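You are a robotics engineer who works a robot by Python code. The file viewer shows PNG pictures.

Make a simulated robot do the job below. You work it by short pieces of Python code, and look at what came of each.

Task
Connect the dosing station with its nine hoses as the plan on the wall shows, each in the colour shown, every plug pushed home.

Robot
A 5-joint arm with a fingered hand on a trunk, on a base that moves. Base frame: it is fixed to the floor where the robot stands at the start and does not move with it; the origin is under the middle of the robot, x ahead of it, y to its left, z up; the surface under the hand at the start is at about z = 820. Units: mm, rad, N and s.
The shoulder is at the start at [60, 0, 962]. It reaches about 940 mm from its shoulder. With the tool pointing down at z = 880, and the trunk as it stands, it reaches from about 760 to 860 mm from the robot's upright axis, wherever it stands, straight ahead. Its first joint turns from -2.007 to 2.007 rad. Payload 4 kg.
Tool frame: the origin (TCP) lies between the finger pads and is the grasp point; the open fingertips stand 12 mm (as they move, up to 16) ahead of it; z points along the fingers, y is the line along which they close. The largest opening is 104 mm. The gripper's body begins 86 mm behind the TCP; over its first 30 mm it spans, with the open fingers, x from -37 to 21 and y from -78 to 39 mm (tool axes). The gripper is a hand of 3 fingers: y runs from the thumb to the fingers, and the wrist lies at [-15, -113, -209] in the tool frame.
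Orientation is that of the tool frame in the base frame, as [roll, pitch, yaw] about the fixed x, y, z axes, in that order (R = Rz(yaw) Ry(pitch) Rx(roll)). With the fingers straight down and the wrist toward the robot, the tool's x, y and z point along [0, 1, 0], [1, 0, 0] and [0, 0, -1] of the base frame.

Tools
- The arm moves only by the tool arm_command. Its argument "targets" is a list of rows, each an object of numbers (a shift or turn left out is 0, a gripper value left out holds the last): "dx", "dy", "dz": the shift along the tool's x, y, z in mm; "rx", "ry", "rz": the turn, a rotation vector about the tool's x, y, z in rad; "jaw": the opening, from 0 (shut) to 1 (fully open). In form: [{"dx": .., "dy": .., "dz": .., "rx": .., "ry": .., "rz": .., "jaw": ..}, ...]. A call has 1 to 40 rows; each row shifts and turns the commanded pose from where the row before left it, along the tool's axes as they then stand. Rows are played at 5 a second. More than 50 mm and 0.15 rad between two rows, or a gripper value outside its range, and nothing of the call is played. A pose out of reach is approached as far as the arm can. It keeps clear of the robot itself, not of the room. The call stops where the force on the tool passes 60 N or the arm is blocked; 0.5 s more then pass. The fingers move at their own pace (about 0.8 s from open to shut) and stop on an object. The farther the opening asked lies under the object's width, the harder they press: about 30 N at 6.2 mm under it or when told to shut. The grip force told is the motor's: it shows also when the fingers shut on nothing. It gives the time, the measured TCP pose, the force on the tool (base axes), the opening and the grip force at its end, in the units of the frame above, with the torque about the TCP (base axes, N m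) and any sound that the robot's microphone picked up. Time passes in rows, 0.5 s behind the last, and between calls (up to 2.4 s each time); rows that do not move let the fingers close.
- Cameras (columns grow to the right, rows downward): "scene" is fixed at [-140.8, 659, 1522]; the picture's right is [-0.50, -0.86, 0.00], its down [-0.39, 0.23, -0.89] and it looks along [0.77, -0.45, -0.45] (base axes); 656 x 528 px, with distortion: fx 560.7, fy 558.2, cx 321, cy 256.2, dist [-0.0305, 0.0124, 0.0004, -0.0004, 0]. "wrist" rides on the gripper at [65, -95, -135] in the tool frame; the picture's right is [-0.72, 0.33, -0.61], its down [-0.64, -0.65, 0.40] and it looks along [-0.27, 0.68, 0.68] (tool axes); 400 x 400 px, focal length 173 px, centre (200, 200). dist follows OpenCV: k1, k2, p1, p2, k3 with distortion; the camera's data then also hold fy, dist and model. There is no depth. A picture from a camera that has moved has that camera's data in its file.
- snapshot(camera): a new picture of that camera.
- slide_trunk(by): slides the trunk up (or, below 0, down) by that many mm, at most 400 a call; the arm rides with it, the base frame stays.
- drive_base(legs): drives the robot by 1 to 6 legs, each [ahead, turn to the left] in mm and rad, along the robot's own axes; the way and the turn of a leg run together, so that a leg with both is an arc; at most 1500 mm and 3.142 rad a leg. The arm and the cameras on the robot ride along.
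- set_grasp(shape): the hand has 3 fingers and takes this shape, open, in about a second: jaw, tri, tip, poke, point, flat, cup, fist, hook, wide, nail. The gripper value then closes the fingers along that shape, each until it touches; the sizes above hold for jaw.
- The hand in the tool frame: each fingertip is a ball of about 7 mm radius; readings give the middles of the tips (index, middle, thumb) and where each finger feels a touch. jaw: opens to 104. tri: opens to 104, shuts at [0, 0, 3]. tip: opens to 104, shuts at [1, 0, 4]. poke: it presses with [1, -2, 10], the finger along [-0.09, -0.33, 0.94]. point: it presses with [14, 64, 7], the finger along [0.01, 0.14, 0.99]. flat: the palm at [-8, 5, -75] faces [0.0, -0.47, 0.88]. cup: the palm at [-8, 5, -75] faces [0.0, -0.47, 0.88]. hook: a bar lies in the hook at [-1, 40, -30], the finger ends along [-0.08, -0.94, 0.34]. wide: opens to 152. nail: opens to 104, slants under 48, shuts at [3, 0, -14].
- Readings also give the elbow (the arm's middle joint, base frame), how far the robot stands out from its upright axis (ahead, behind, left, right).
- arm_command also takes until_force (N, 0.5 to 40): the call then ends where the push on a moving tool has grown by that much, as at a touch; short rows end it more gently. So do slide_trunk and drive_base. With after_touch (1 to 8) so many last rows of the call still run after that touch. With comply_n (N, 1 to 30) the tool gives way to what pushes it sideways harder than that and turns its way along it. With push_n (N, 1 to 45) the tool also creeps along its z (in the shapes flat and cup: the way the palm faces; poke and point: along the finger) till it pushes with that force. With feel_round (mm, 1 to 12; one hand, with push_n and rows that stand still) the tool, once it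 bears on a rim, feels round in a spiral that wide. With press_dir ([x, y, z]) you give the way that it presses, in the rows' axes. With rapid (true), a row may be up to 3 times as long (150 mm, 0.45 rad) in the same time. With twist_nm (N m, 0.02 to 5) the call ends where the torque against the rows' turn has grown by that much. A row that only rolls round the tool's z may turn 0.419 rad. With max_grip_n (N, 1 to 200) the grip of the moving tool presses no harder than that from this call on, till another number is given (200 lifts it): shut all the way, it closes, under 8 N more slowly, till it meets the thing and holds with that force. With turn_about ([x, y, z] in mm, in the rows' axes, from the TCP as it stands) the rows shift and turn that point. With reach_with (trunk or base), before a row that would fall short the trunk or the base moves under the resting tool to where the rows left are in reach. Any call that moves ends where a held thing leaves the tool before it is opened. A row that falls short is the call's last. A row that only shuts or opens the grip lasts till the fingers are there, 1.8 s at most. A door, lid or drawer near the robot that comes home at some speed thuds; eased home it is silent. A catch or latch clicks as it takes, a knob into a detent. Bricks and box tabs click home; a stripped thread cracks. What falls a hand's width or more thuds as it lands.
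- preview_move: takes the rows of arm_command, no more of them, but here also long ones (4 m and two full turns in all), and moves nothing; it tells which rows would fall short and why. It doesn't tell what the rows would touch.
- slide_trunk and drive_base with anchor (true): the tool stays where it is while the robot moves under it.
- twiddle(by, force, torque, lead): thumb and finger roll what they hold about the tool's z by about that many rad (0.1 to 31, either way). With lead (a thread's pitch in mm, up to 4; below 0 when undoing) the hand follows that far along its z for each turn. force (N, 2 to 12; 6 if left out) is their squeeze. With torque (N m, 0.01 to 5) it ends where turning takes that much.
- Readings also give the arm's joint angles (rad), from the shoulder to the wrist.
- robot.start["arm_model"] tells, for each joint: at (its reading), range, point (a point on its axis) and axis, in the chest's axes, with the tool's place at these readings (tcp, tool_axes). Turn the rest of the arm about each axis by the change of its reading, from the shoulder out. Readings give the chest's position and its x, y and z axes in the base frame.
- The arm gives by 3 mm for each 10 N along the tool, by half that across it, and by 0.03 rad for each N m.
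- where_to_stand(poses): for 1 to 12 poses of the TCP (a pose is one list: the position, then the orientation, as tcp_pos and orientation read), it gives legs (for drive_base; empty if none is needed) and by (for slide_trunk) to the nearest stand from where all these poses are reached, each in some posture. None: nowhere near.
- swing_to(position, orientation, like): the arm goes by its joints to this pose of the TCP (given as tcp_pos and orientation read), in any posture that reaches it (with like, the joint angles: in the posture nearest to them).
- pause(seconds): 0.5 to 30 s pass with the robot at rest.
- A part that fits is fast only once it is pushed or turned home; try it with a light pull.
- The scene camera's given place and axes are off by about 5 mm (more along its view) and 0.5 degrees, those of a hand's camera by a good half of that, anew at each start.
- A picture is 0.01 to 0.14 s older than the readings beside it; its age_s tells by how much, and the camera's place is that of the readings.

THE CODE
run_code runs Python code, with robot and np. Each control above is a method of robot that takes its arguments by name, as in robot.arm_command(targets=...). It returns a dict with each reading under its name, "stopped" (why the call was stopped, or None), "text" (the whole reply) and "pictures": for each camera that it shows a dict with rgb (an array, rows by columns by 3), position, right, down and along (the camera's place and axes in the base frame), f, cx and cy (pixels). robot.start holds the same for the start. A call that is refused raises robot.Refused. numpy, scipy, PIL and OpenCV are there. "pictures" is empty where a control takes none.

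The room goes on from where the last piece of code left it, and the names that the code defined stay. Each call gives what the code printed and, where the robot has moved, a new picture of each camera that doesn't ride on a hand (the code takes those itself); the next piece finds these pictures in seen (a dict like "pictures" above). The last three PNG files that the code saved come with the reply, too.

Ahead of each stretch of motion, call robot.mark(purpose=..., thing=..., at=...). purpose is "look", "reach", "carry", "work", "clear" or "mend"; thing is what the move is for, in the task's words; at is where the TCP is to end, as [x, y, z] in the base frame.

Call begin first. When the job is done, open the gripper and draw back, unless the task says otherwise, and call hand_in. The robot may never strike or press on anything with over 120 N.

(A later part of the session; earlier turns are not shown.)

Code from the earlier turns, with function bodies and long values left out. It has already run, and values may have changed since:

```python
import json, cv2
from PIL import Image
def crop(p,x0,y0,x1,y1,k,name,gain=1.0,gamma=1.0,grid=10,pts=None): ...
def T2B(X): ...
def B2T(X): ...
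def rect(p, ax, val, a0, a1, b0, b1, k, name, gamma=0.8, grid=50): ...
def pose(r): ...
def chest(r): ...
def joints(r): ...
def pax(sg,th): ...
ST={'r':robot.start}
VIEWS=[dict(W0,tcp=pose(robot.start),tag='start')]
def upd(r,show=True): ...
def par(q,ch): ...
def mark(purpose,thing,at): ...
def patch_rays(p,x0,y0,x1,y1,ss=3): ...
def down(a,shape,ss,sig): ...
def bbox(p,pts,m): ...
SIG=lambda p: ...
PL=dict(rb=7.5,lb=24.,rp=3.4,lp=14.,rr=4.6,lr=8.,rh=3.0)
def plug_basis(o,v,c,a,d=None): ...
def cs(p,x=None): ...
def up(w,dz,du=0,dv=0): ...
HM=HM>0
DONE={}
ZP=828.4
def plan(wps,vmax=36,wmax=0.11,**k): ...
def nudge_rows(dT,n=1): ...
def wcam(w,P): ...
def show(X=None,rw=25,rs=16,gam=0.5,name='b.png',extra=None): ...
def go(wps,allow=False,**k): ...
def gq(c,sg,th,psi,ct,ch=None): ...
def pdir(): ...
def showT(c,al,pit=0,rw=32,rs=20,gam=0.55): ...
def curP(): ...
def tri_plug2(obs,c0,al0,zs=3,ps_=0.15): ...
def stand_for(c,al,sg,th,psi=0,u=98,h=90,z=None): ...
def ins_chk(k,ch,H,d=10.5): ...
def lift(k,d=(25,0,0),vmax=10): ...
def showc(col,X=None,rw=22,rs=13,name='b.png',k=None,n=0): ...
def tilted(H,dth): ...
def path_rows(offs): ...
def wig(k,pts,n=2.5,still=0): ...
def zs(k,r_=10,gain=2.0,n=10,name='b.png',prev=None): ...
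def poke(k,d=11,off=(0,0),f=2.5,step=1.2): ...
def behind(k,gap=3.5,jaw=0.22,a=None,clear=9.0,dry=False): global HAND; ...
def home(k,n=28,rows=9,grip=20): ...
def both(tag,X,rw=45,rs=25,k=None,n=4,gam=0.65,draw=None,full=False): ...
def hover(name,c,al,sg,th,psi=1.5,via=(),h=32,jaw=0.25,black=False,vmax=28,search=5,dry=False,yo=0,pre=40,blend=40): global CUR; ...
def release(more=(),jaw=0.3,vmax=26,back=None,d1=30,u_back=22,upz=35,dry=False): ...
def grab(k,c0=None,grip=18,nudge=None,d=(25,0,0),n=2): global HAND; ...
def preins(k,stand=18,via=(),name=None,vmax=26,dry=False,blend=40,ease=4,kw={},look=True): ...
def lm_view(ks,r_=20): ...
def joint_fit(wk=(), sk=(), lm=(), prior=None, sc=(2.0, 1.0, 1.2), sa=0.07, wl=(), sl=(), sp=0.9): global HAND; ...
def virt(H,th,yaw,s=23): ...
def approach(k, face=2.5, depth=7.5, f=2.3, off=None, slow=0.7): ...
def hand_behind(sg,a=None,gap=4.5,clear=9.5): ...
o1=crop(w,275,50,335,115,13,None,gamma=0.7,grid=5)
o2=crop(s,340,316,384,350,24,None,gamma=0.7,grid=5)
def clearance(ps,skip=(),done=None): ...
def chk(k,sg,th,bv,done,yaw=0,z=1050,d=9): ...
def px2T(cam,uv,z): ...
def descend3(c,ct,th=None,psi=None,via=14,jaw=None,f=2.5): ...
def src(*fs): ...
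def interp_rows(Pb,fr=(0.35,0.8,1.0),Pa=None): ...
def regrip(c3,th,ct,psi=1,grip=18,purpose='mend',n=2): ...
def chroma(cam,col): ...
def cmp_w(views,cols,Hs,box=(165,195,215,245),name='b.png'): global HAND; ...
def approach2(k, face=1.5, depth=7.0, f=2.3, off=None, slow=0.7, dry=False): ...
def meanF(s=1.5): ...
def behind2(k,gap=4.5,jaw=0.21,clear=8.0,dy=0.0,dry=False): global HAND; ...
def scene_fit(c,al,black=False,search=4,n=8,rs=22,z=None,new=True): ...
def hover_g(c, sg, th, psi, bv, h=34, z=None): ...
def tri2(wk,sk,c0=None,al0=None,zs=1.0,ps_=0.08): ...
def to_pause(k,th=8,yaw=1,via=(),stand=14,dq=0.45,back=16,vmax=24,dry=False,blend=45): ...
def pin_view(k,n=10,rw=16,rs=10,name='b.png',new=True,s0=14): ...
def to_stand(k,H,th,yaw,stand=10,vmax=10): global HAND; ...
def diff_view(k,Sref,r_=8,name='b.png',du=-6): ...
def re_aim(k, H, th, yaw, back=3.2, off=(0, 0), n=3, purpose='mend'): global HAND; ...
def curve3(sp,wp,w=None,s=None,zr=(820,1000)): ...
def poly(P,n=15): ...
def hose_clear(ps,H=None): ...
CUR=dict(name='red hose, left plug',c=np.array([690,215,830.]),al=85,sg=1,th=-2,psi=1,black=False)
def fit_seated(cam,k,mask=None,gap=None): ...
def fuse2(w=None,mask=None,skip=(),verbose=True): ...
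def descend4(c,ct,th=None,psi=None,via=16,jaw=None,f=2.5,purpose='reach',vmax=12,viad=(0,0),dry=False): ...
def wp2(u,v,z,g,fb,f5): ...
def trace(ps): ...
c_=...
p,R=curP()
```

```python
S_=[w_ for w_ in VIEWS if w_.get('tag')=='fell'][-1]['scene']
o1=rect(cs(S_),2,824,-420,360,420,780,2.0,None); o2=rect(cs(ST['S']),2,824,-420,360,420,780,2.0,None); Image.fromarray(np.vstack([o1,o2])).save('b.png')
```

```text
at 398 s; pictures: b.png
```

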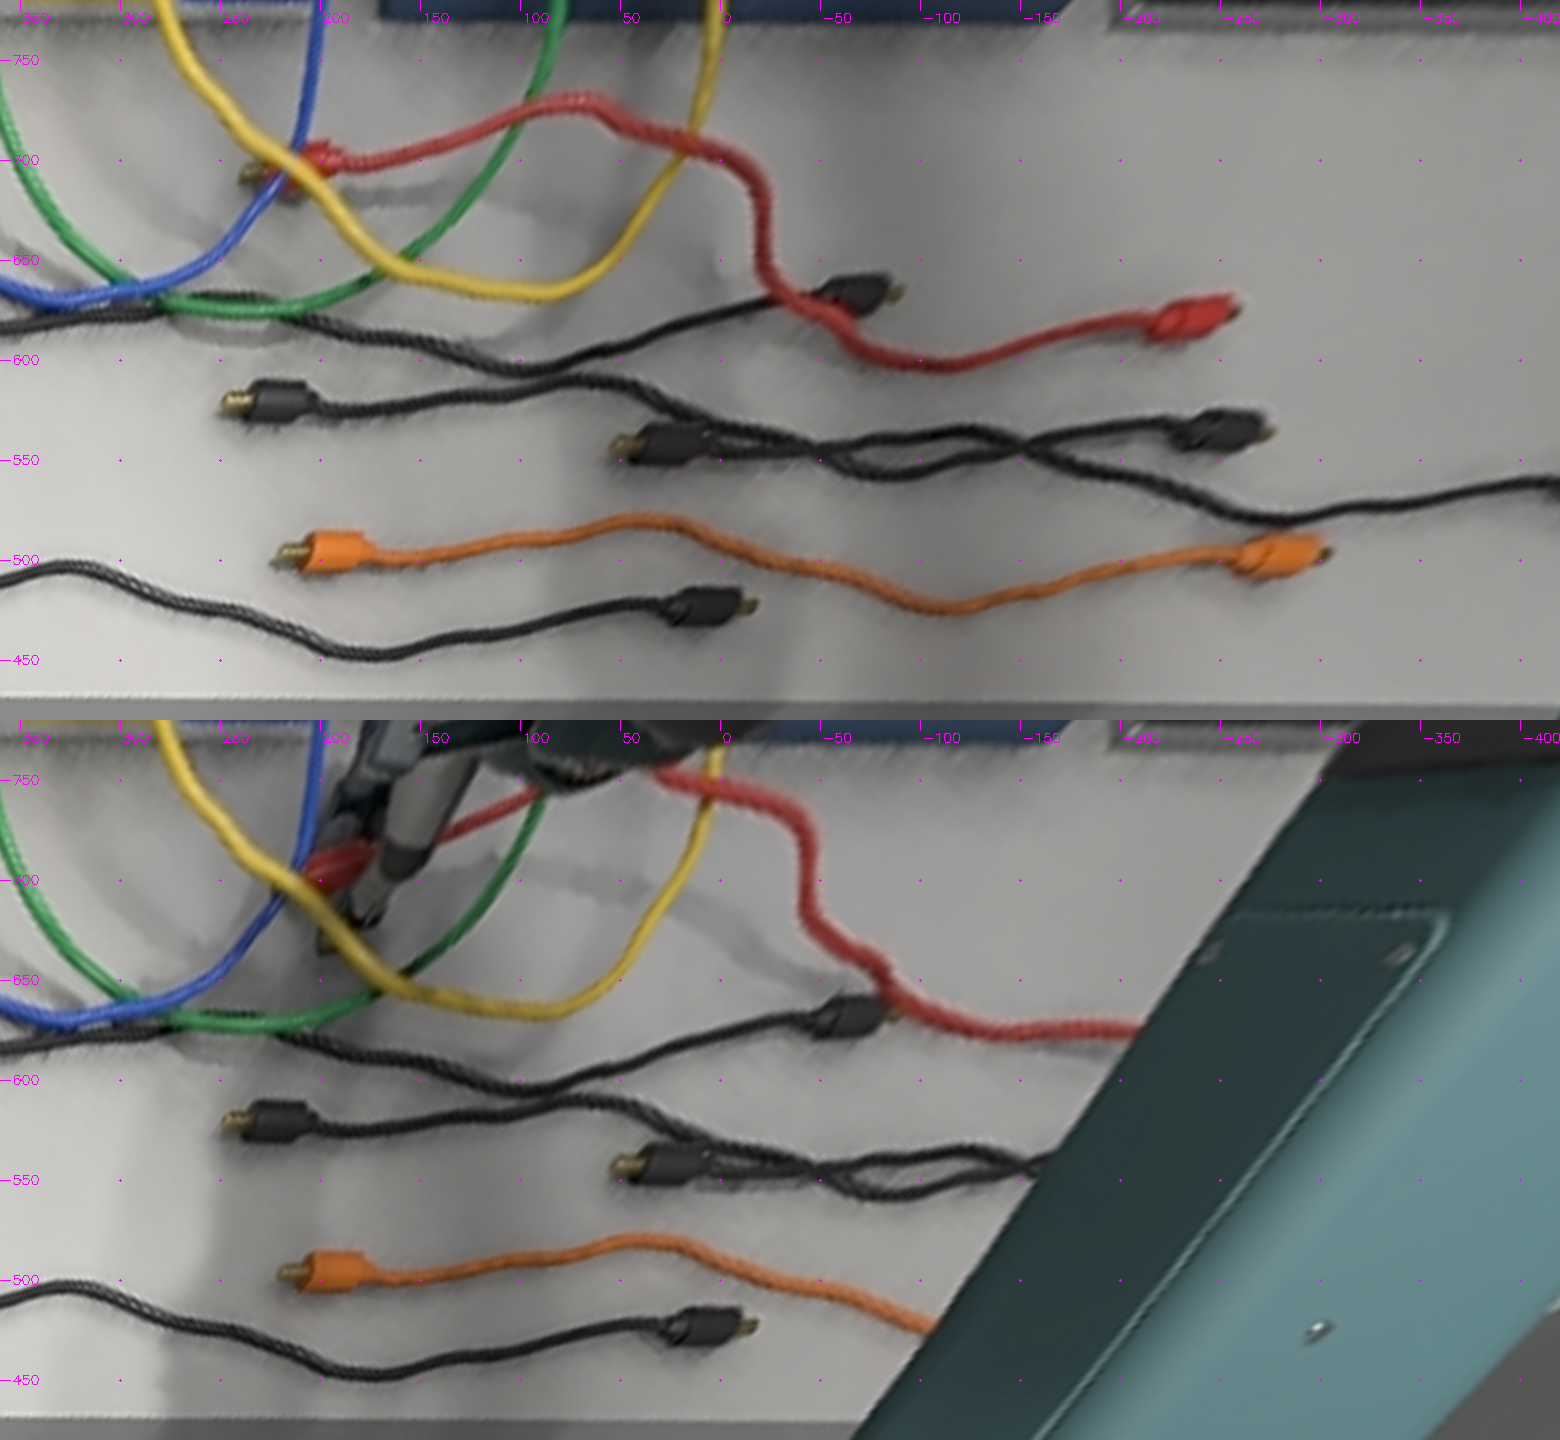

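```python
mark('mend','red hose, left plug: move it to flat table',pose(ST['r'])[0])
r=upd(robot.arm_command(targets=nudge_rows((1.5,3.5,-3.0))+[dict(jaw=0.0),{},{}],max_grip_n=9))
HAND=dict(c=np.array([-2.0,-0.7,1.0]),a=pax(1,25)); both('light',T2B([686,203,833.]),n=3); fuse2(); show(rw=22,rs=14)
```

```text
t 400.6 stop None tcpT [684.47 203.38 835.3 ] F_T [-0.17  0.23  0.3 ] Tq [ 0.01 -0.   -0.02] w 0.0 gf 8.9 tips [[6.4, 5.6, 3.5], [-11.7, 1.9, 3.1], [-0.3, -8.1, 1.7]] q [ 1.67  0.61  1.89 -0.03  0.01] base [103.78 188.64] 89.9 cz 1049.3 {'mean force': [-0.05, 0.0, -0.11], 'touch': [[7.1, 7.1, -10.4], None, [1.6, -6.9, -9.6]], "joints allow a turn about the tool's z of": [0.0, 0.0]}
fuse ['1', 'GLASS', 'SINKS'] shift [ 0.11 -0.04  0.4 ] res/sg [ 0.1 -0.3 -0.   0.6  0.1 -0.3] vs reading [0.81 0.38 0.81] [('GLASS', [0.2, -0.3], 8.2), ('SINKS', [0.1, -0.5], 13.2)]
at 401 s; pictures: scene, b.png
```

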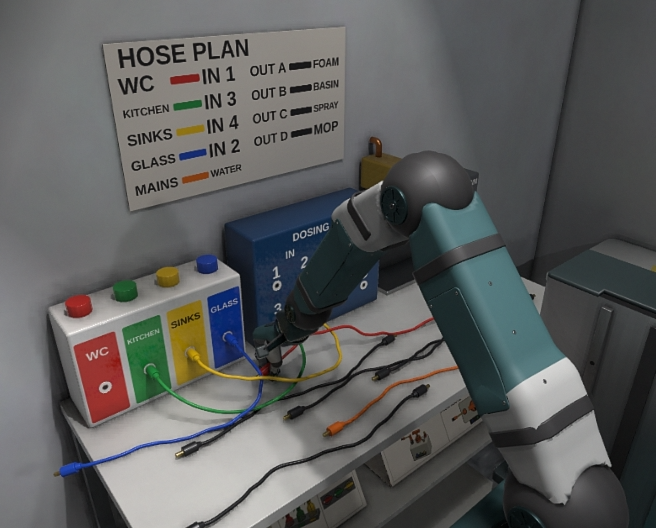

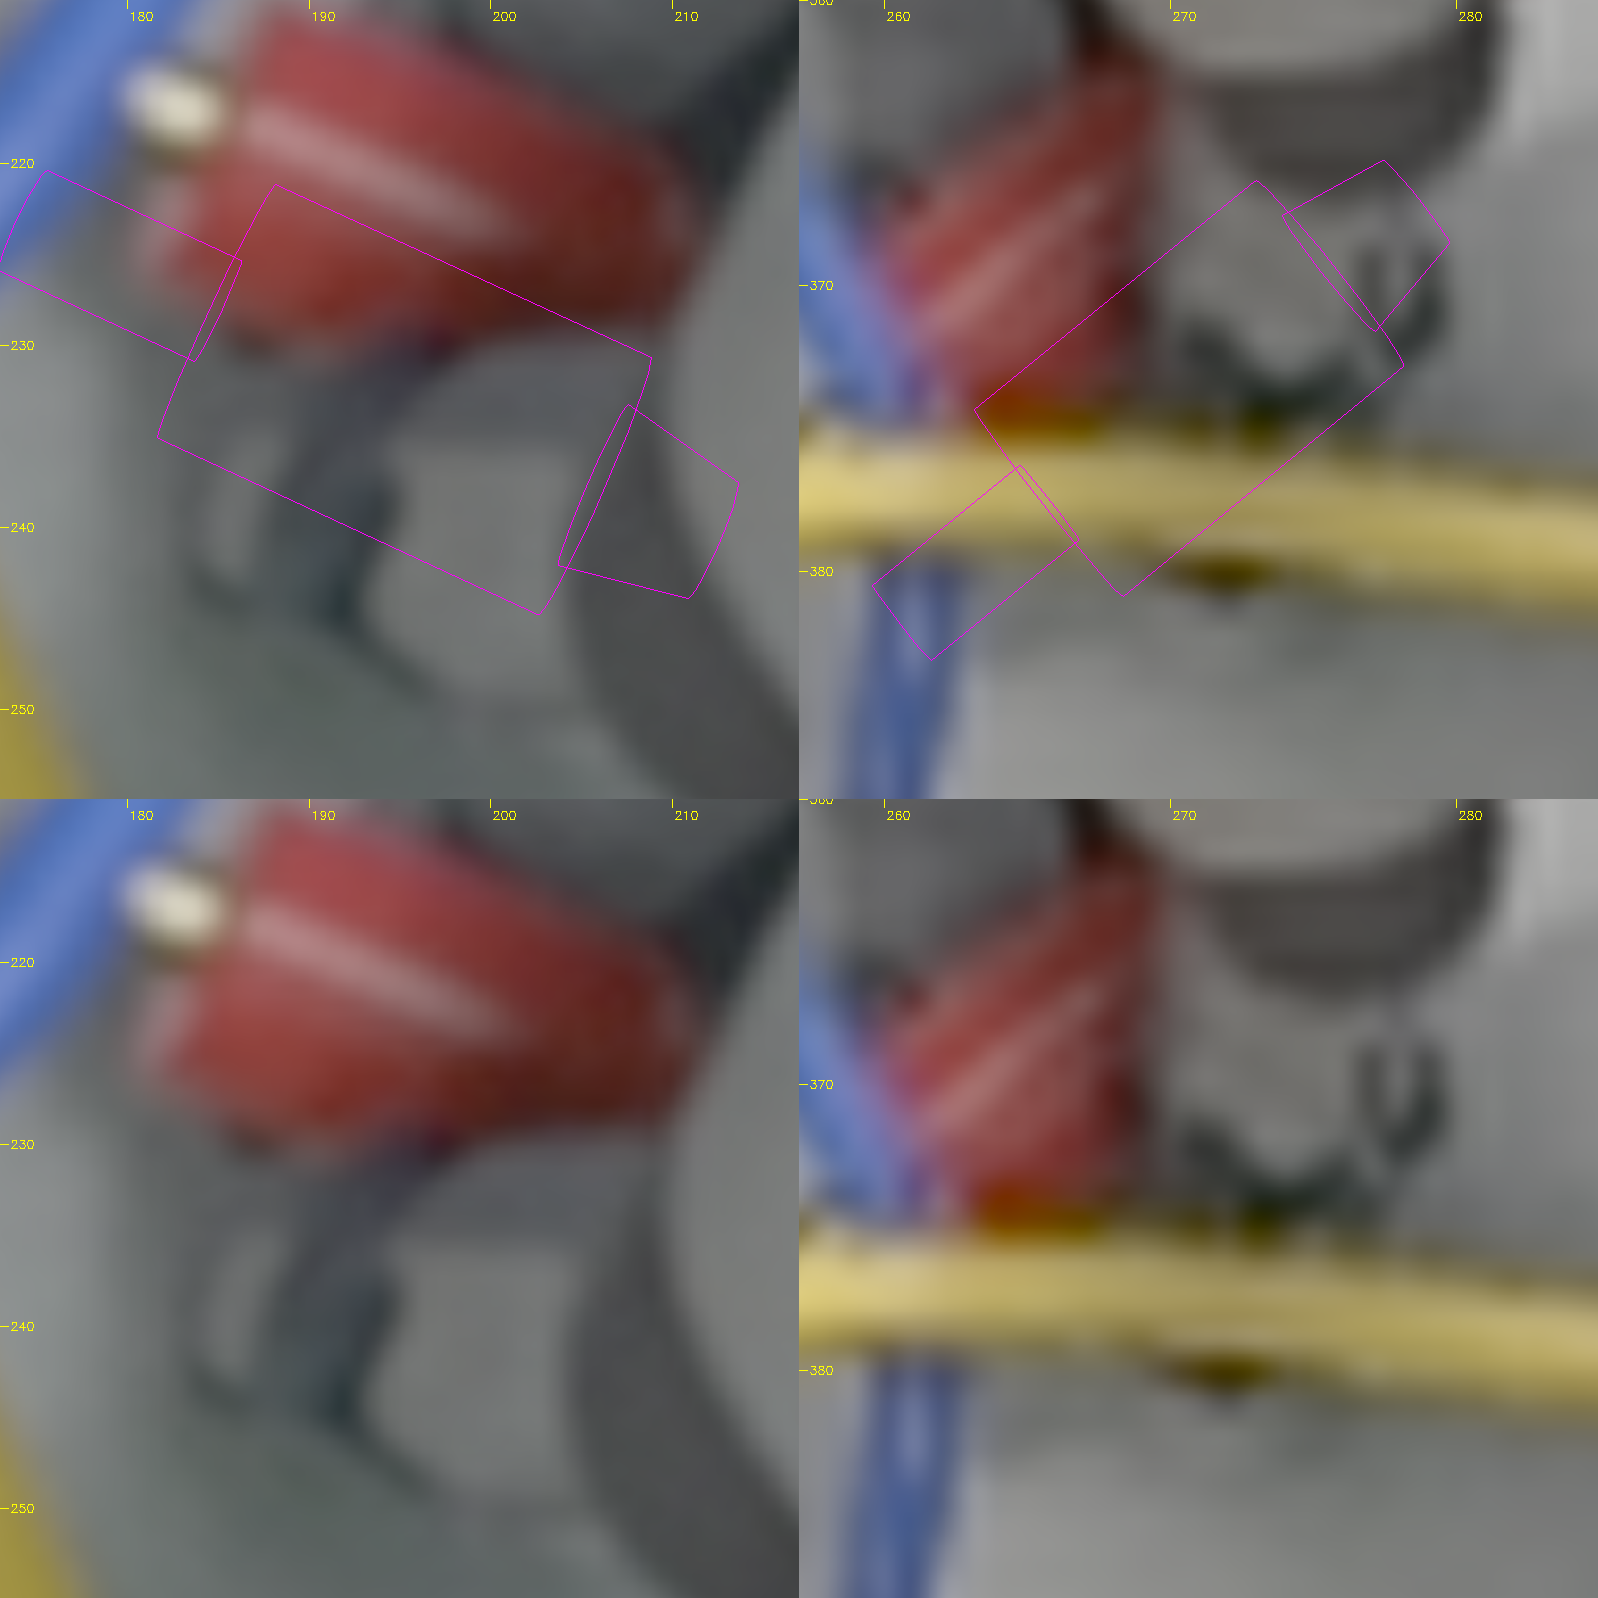

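```python
ch_=chest(ST['r']); q_,e_,al_=gq(np.array([537,278,829.6]),1,3,1,np.array([-2.5,-0.5,3.3]),ch_); g_=par(q_,ch_); print(B2T(g_[:3]),al_)
g0_=par(joints(ST['r']),ch_)
wp_=[up(g0_,80,-12,-8),wp2(590,235,915,g_,0.6,0.6),up(g_,30),g_]; qs_,ps_=plan(wp_,vmax=22,ease=3,blend=25); print(clearance(ps_),hose_clear(ps_[3:]))
mark('mend','red hose, left plug: lay it flat to grip anew',g_[:3]); r=go(wp_,vmax=22,ease=3,blend=25)
both('laid3',T2B([537,285,838.]),n=3,full=True,rw=30,rs=18)
```

```text
[537.51 280.31 833.03] 88.1710027284822
{'plug GLASS': (19.8, 6)} {'blue': (26.1, 4), 'green': (42.3, 8), 'yellow': (28.6, 0)}
16 rows max 20.9 0.018 every row is in reach
t 405.1 stop None tcpT [537.74 279.83 832.5 ] F_T [ 0.08  0.49 -0.7 ] Tq [ 0.    0.   -0.01] w 0.0 gf 5.6 tips [[6.2, 3.6, 3.5], [-10.9, 1.4, 3.4], [0.5, -7.5, 2.0]] q [ 1.53  0.36  2.41 -0.29  0.08] base [103.78 188.64] 89.9 cz 1049.3 {'touch': [[4.8, 6.4, -15.7], None, [1.3, -7.9, -16.7]], "joints allow a turn about the tool's z of": [0.0, 0.0]}
  err [ 0.23 -0.48 -0.53] [-5.3  2.   5.7]
at 405 s; pictures: scene, b.png, a.png
```

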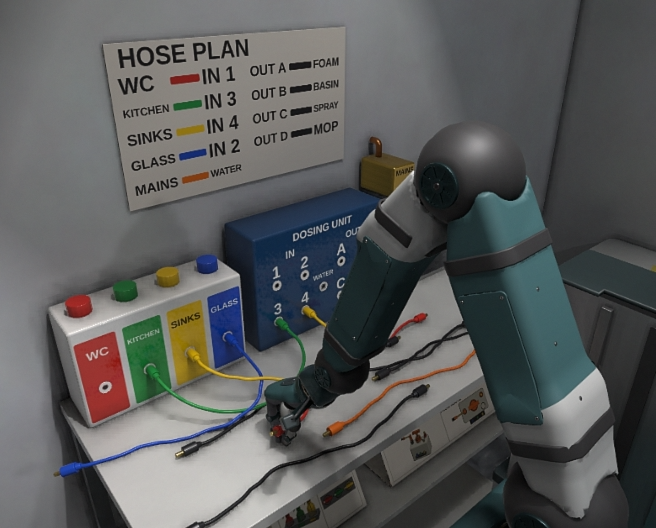

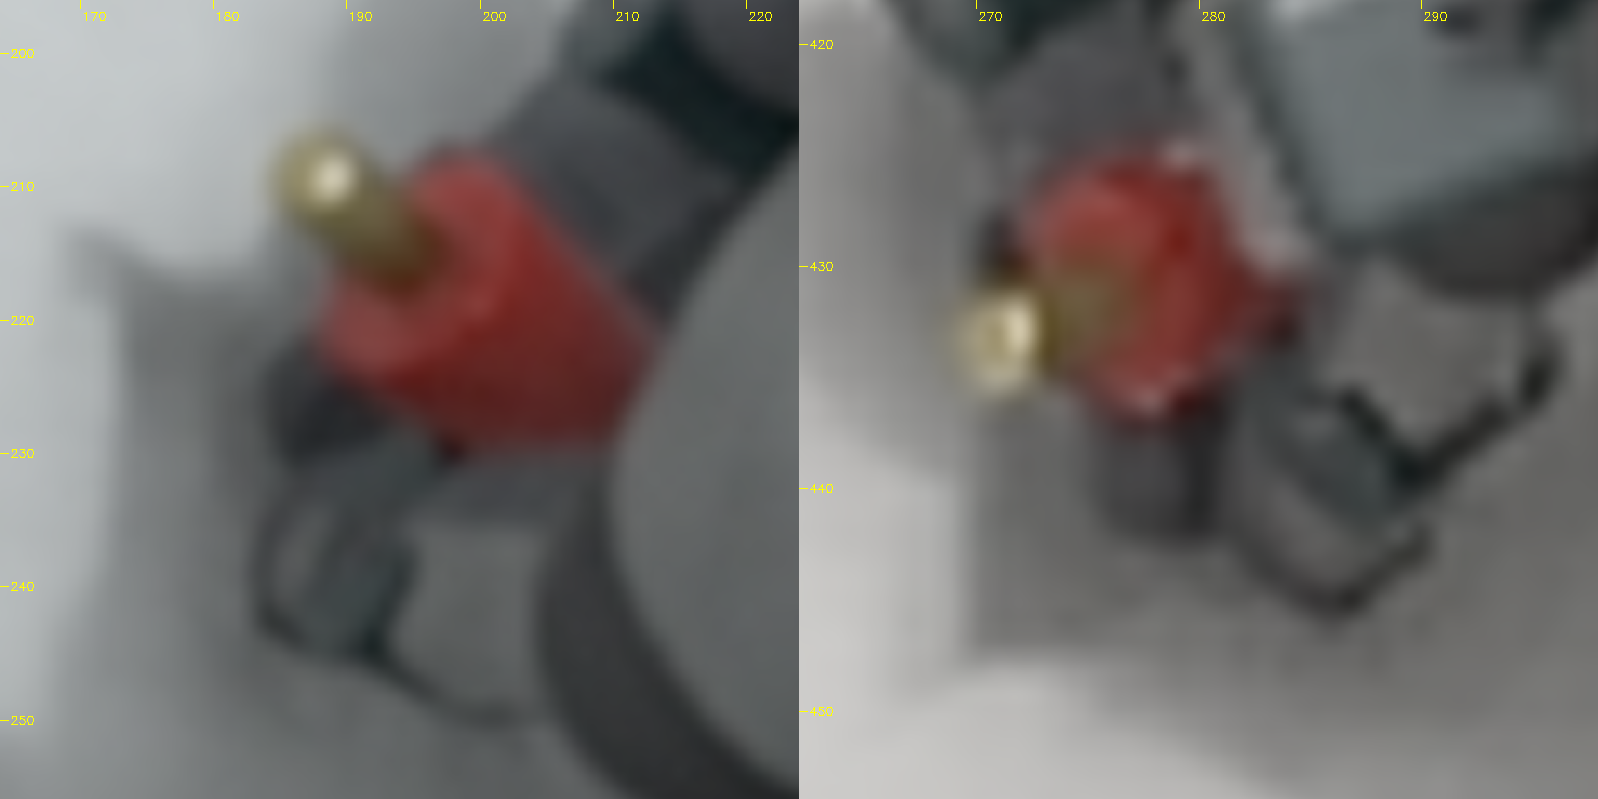

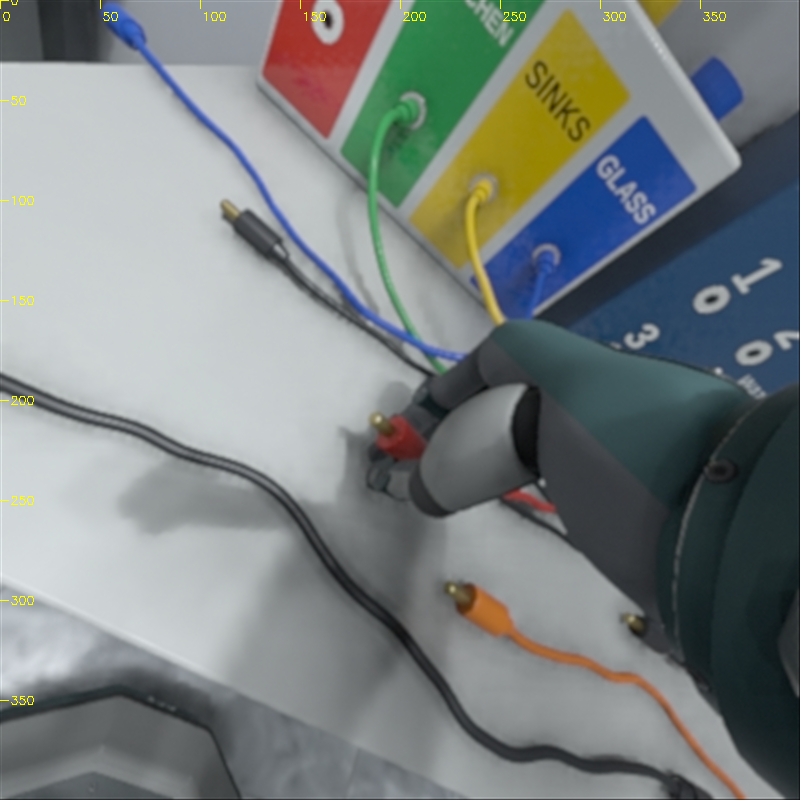

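```python
r=upd(robot.arm_command(targets=[dict(jaw=0.07),dict(jaw=0.13),dict(jaw=0.19),dict(jaw=0.27),{}]))
CUR.update(c=np.array([537,283,ZP]),al=95,th=3)
both('laid4',T2B(CUR['c']),n=8,full=True,rw=26,rs=18); fuse2(mask=HM)
```

```text
t 407.3 stop None tcpT [537.64 279.84 832.4 ] F_T [0.41 0.04 1.  ] Tq [-0.01  0.02 -0.02] w 30.5 gf 0.2 tips [[6.3, 20.7, 3.5], [-11.2, 21.2, 3.1], [-0.4, -23.0, 3.0]] q [ 1.53  0.36  2.41 -0.29  0.08] base [103.78 188.64] 89.9 cz 1049.3 {'mean force': [-0.05, 0.04, -0.2], "joints allow a turn about the tool's z of": [0.0, 0.0]}
fuse ['1', '2', 'GLASS', 'KITCHEN', 'SINKS'] shift [ 0.18 -0.53  0.77] res/sg [ 0.1  0.1 -0.2 -0.2  0.3  0.4  0.1 -0.   0.9 -0.3] vs reading [-0.15 -0.41 -0.16] [('GLASS', [1.0, -0.9], 7.6), ('KITCHEN', [0.7, -1.0], 8.9), ('SINKS', [1.0, -1.5], 10.4)]
at 407 s; pictures: scene, b.png, a.png
```

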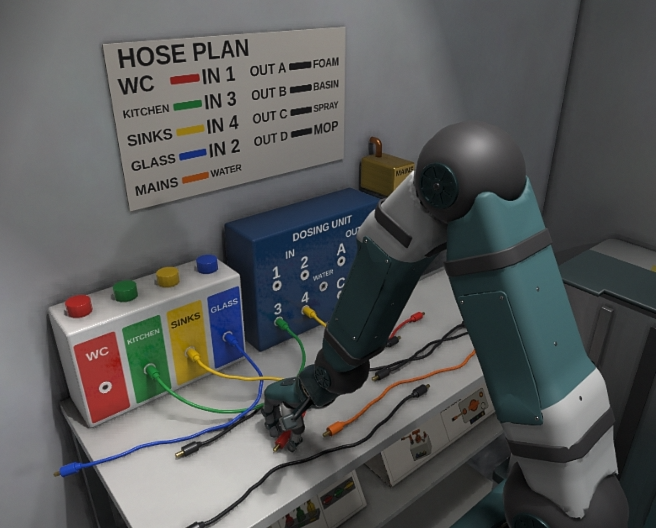

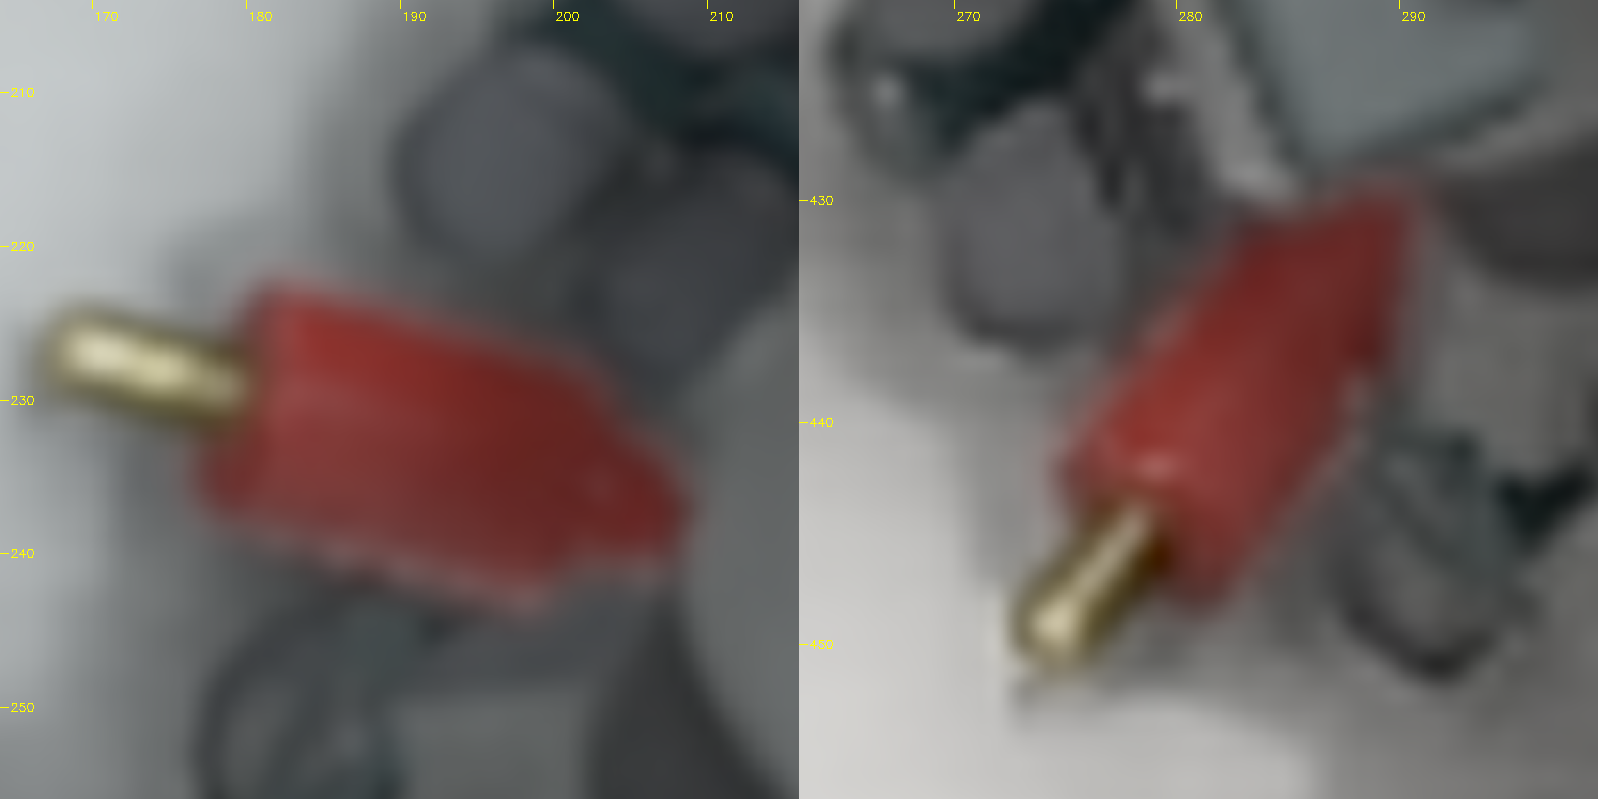

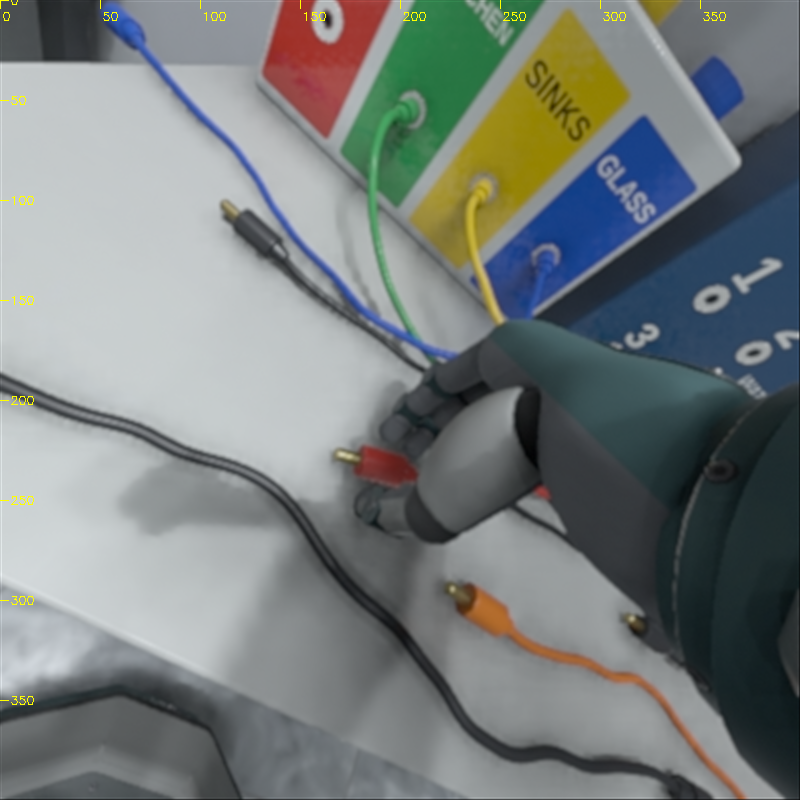

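```python
c_,al_,pit_=tri2([(21,(170.0,226.8),0.4),(11.5,(179.6,229.6),0.5),(-11.5,(200.6,236.0),0.6)],[(21,(274.6,448.9),0.35),(11.5,(278.3,444.3),0.5),(-11.5,(286.5,434.6),0.8)],c0=[537,283,830],al0=100,zs=10,ps_=0.6)
p,R=curP(); print(R.T@(T2B(c_)-p)); crop(ST['S'],220,300,480,480,6.0,'c.png',gamma=0.7,grid=20)
```

```text
plug [531.2  284.12 833.81] [103.29 -13.26] [ 0.4 -0.  -0.6 -0.1 -0.3 -0.3  0.1 -0.1  0.1  0.4  0.7 -0.5  0.5 -0.4]
[ 4.59 -6.39 -1.44]
at 407 s; pictures: b.png, c.png
```

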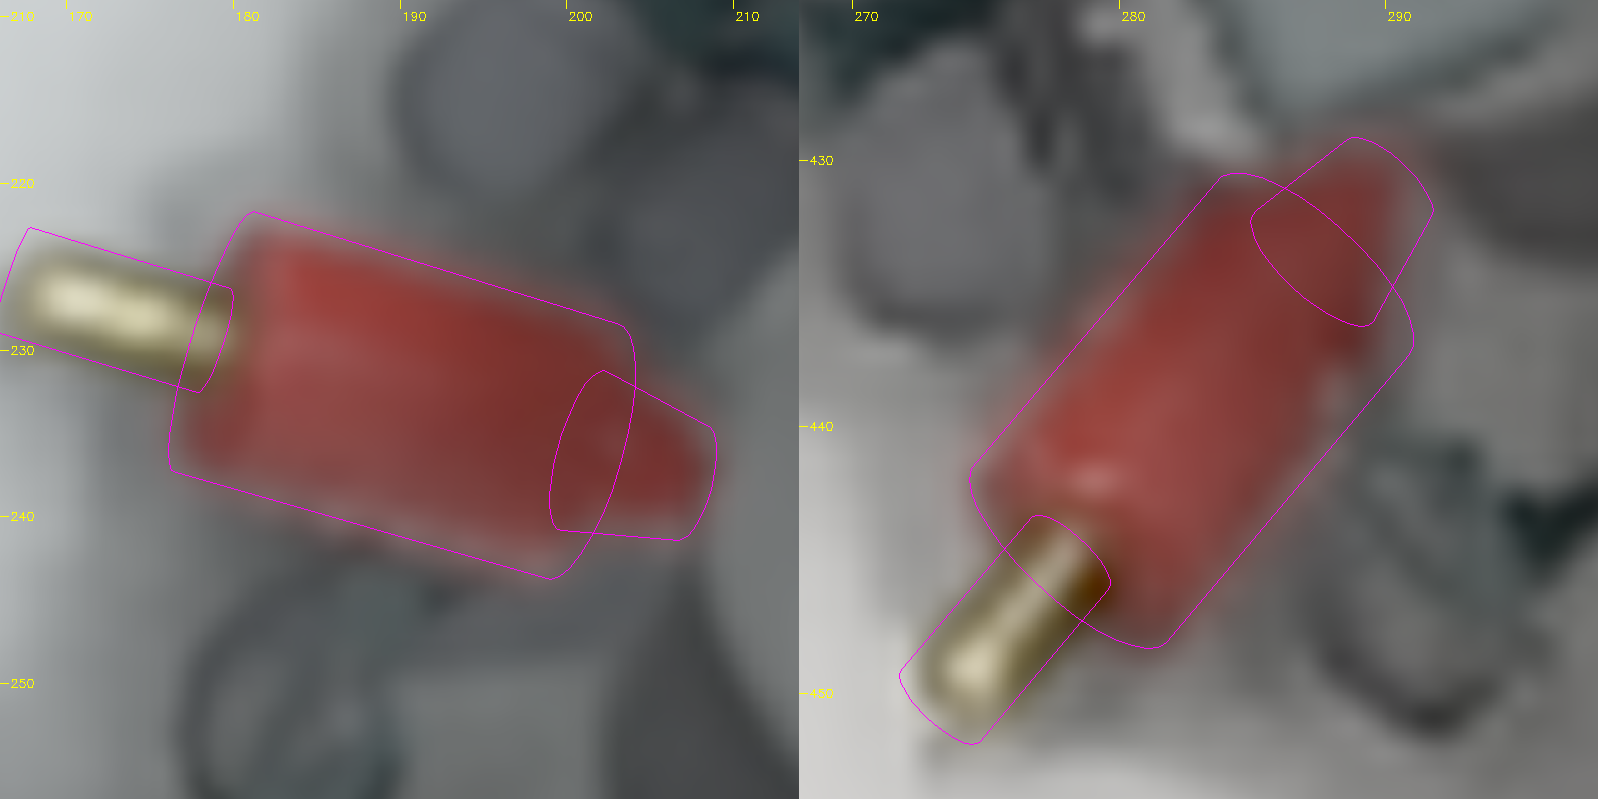

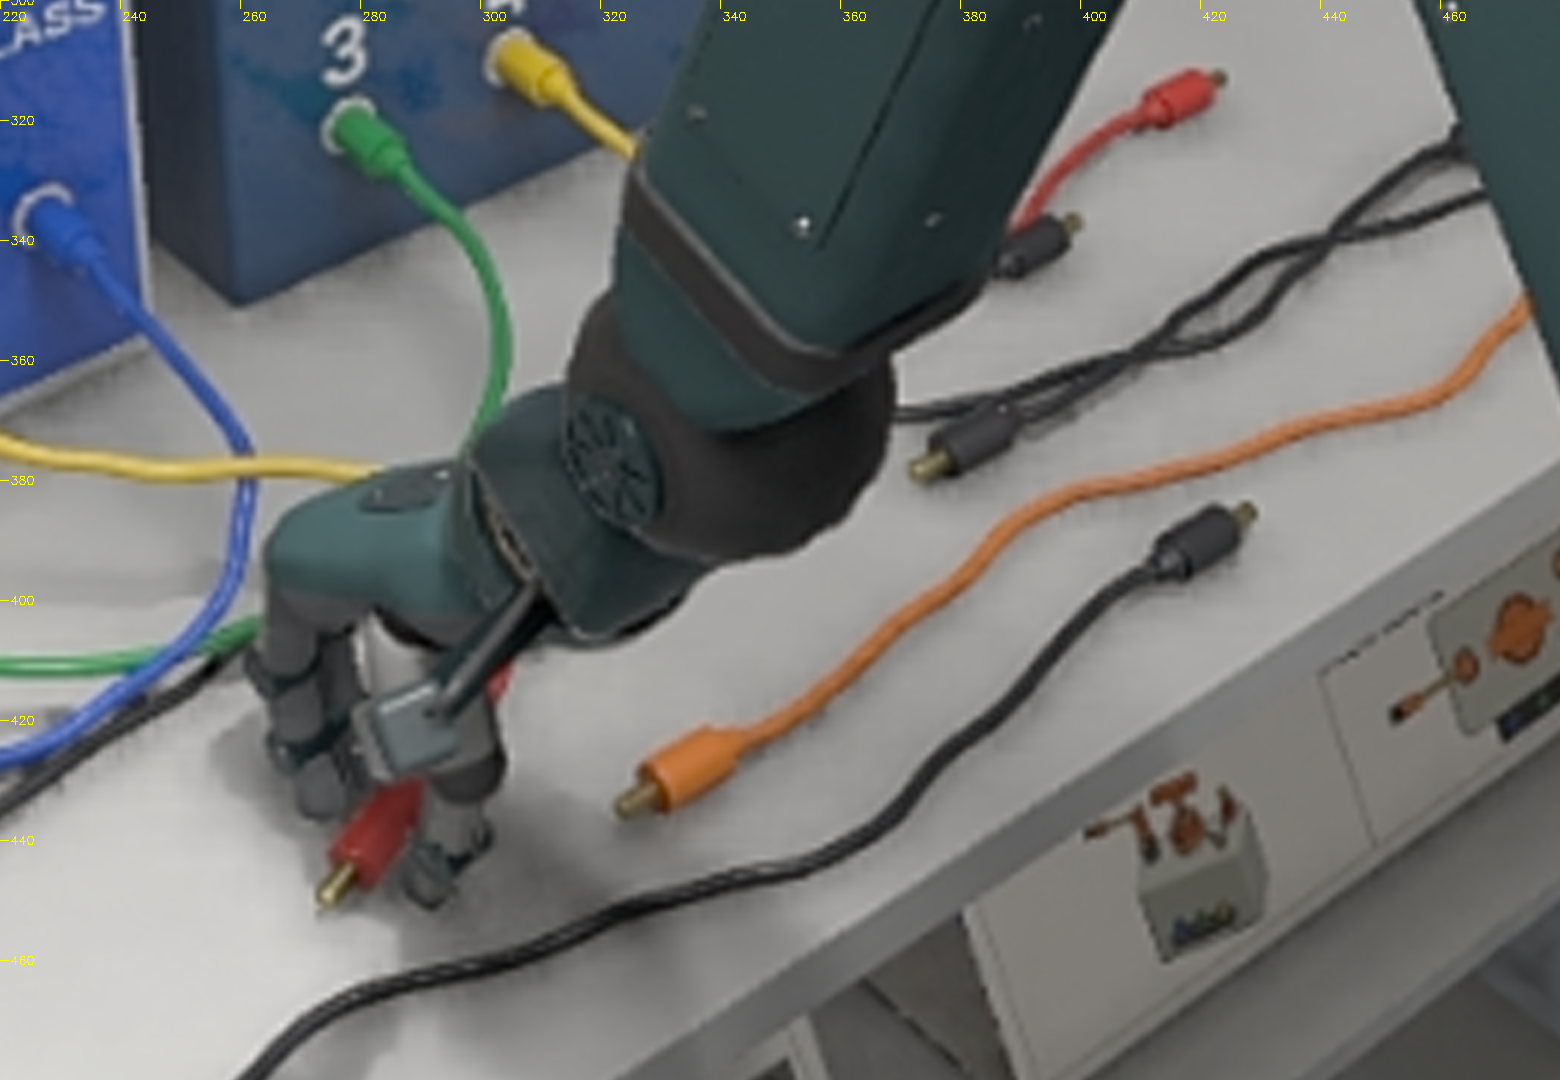

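```python
def dir3(al,pit): al,pit=np.radians([al,pit]); return T2B([np.cos(pit)*np.cos(al),np.cos(pit)*np.sin(al),np.sin(pit)])
def zrest(pit):
    t=np.radians(abs(pit)); return ZP+max(10.3*np.sin(t)-7.9*(1-np.cos(t)),(20.3*np.sin(t)+3.2-7.9) if pit<0 else 0)
def photo_fit(views,x0,model,steps,prior=None,dims=None,iters=8,dil=3):
    # views: (cam,mask); model(x)->(c,a,dims) in base frame
    pre=[]; c,a,d=model(np.array(x0,float))
    for cam,mask in views:
        pts=[c+a*s_+np.array(e)*8 for s_ in(-17,22) for e in ([1,0,0],[-1,0,0],[0,1,0],[0,-1,0],[0,0,1],[0,0,-1])]
        X0,Y0,X1,Y1=bbox(cam,pts,5); ss=4; v,sh=patch_rays(cam,X0,Y0,X1,Y1,ss); o=np.array(cam['position'],float)
        B,_=plug_basis(o,v,c,a,dict(d,rh=0.01)); cov=down(B[:,[0,4]],sh,ss,0.01).sum(-1)>0.3
        ok=cv2.dilate(cov.astype(np.uint8),cv2.getStructuringElement(cv2.MORPH_ELLIPSE,(2*dil+1,2*dil+1)))>0
        if mask is not None: ok&=mask[Y0:Y1,X0:X1]
        yy,xx=np.mgrid[Y0:Y1,X0:X1]; G=np.c_[np.ones(xx.size),xx.ravel()-xx.mean(),yy.ravel()-yy.mean()]
        pre.append((cam,o,v,sh,ss,ok.ravel(),G,cam['rgb'][Y0:Y1,X0:X1].reshape(-1,3)))
    def res(x):
        c,a,d=model(x); out=[]
        for cam,o,v,sh,ss,ok,G,img in pre:
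            B,_=plug_basis(o,v,c,a,d); A=np.c_[G,down(B,sh,ss,SIG(cam)).reshape(len(G),-1)][ok]; co=np.linalg.lstsq(A,img[ok],rcond=None)[0]; out.append((A@co-img[ok]).ravel())
        return np.concatenate(out)
    x=np.array(x0,float); st=np.array(steps,float)
    for it in range(iters):
        r0=res(x); J=np.stack([(res(x+e*st)-res(x-e*st))/2 for e in np.eye(len(x))],1); wt=1/np.sqrt(1+(r0/12)**2)
        dx=np.clip(-np.linalg.lstsq(J*wt[:,None],r0*wt,rcond=None)[0],-3,3); x=x+dx*st
        if abs(dx).max()<0.06: break
    return x,float(np.sqrt(np.mean(r0**2)))
wA=[w_ for w_ in VIEWS if w_.get('tag')=='down' and abs(w_['read']['t']-354.9)<0.2][0]; wB=[w_ for w_ in VIEWS if w_.get('tag')=='pre red L'][0]
for w_ in (wA,wB):
    x_,e_=photo_fit([(wcam(w_,w_['P']),HM)],[667,-4.2,88,7.9,23,12.5,3.2],lambda x:(T2B([x[0],x[1],ZP]),dir3(x[2],0),dict(PL,rb=x[3],lb=x[4],lp=x[5],rp=x[6])),[.4,.4,1.5,.3,.5,.5,.3]); print(x_,e_)
x_,e_=photo_fit([(wcam(ST['W'],curP()),HM)],[534,282,103,-13,7.9,23,12.5,3.2],lambda x:(T2B([x[0],x[1],zrest(x[3])]),dir3(x[2],x[3]),dict(PL,rb=x[4],lb=x[5],lp=x[6],rp=x[7])),[.4,.4,1.5,1.5,.3,.5,.5,.3]); print(x_,e_)
```

```text
[668.34  -2.64  96.41   7.93  22.7   11.06   2.59] 9.553660555362251
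[666.37  -9.    89.6    7.74  30.39  13.36   3.22] 9.497168041316343
[533.69 285.01 111.26 -11.07   8.1   20.58  11.93   1.38] 12.00958309701701
at 407 s; pictures: none, as the robot has not moved
```

```python
for th,al in ((-10,107),(-10,103),(-8,105)):
    v_,g_=stand_for([533.4,282.6],al,1,th,1,u=101); print(th,al,round(v_),g_[0])
for bv in (-60,-120,-180): print(bv,end=' '); chk('1',1,8,bv,DONE,yaw=2)
```

```text
-10 107 188 [ 1.5   0.35  2.42 -0.31 -0.28]
-10 103 218 [ 1.57  0.35  2.42 -0.31 -0.28]
-8 105 182 [ 1.49  0.35  2.41 -0.3  -0.22]
-60 1 1 [1.44 0.76 1.12 1.13 1.77] roll 38 {'dos': (-0.7, 4)}
-120 1 1 [1.34 0.8  1.05 1.16 1.86] roll 39 {'dos': (-0.7, 4)}
-180 1 1 [1.26 0.86 0.94 1.2  1.95] roll 40 {'dos': (-0.7, 4)}
at 407 s; pictures: none, as the robot has not moved
```

```python
def repose(c3,th,ct,psi=1,purpose='mend',jaw=None,lift=1.5,vmax=5):
    ch=chest(ST['r']); q,e,al=gq(np.array(c3,float),CUR['sg'],th,psi,np.array(ct,float),ch); assert e<0.05; g=par(q,ch); g0=par(joints(ST['r']),ch)
    CUR.update(c=np.array(c3,float),th=th,ct=np.array(ct,float)); print('hand yaw',round(al,1),B2T(g[:3]))
    mark(purpose,CUR['name'],g[:3]); r=go([up((g0+g)/2,lift*2),g],vmax=vmax,wmax=0.09,ease=1.5,jaw=jaw)
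    both('down',T2B(CUR['c']),n=8); p,R=fuse2(mask=HM); print('plug in tool',R.T@(T2B(CUR['c'])-p),'want',ct); return r
r=repose([533.4,282.6,830.5],-10,[-2.7,-0.5,3.4],jaw=0.24); showT(CUR['c'],103,-13,rw=22,rs=15)
```

```text
hand yaw 107.3 [532.87 285.84 833.39]
6 rows max 2.4 0.083 every row is in reach
t 408.9 stop None tcpT [532.   285.88 832.9 ] F_T [-0.39 -0.55  0.9 ] Tq [-0.03  0.03 -0.01] w 26.7 gf 0.0 tips [[5.5, 18.6, 4.1], [-10.2, 20.0, 4.2], [0.1, -20.8, 2.9]] q [ 1.49  0.35  2.42 -0.31 -0.28] base [103.78 188.64] 89.9 cz 1049.3 {'touch': [None, None, [3.5, -23.8, 12.4]], "joints allow a turn about the tool's z of": [0.0, 0.0]}
  err [-0.87  0.04 -0.49] [ 2.  -1.3 -1.2]
fuse ['WC', 'KITCHEN', 'SINKS'] shift [ 0.   -0.25  0.5 ] res/sg [ 0.7 -0.4 -0.5  0.3  0.2  0.6] vs reading [ 1.21 -0.74  0.63] [('KITCHEN', [0.3, -0.3], 11.2), ('SINKS', [0.8, -0.6], 11.0)]
plug in tool [-1.93 -0.63  3.4 ] want [-2.7, -0.5, 3.4]
at 409 s; pictures: scene, b.png
```

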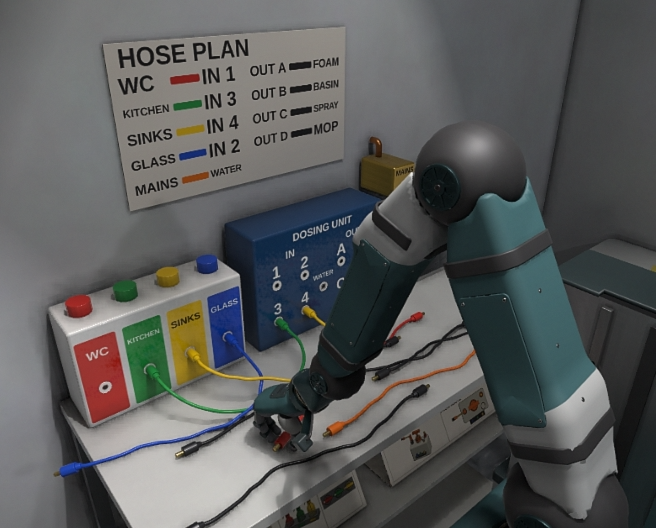

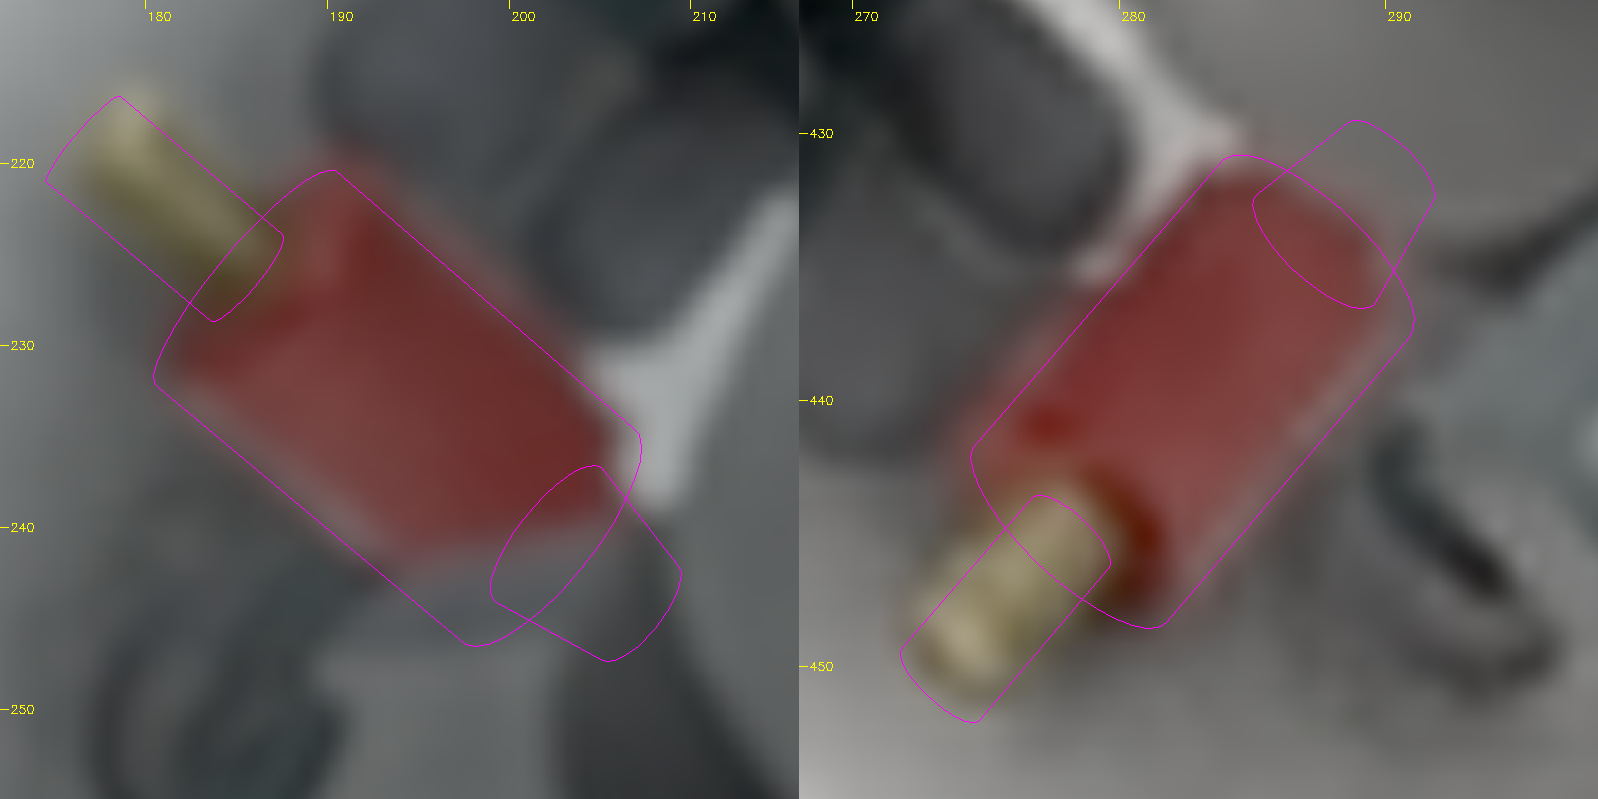

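```python
w0_=[w_ for w_ in VIEWS if w_.get('tag')=='laid4'][-1]
c_,al_,pit_=tri_plug2([(wcam(w0_,w0_['P']),[(21,(170.0,226.8),0.4),(10.8,(179.9,229.6),0.5),(-11,(200.6,236.0),0.6)]),(wcam(ST['W'],curP()),[(21,(179.3,219.2),0.4),(10.8,(186.3,225.5),0.5),(-11,(202.3,239.2),0.9)]),(cs(ST['S']),[(21,(274.5,448.8),0.35),(10.8,(278.2,444.0),0.5),(-11,(286.3,434.8),0.8)])],[533,283,831],103,zs=10,ps_=0.6)
p,R=curP(); print(R.T@(T2B(c_)-p),R.T@dir3(al_,pit_),zrest(pit_)); showT(c_,al_,pit_,rw=22,rs=15)
```

```text
plug [530.16 284.86 835.31] [102.39 -13.95] [-0.4 -0.8 -0.3 -0.1 -0.9 -0.4 -0.2  0.6  0.9  0.6  0.1 -0.1 -0.  -0.1  0.6  0.2  0.8 -0.6  0.7 -0.4]
[ 0.31 -2.96 -1.93] [0.99 0.08 0.07] 830.649770358158
at 409 s; pictures: b.png
```

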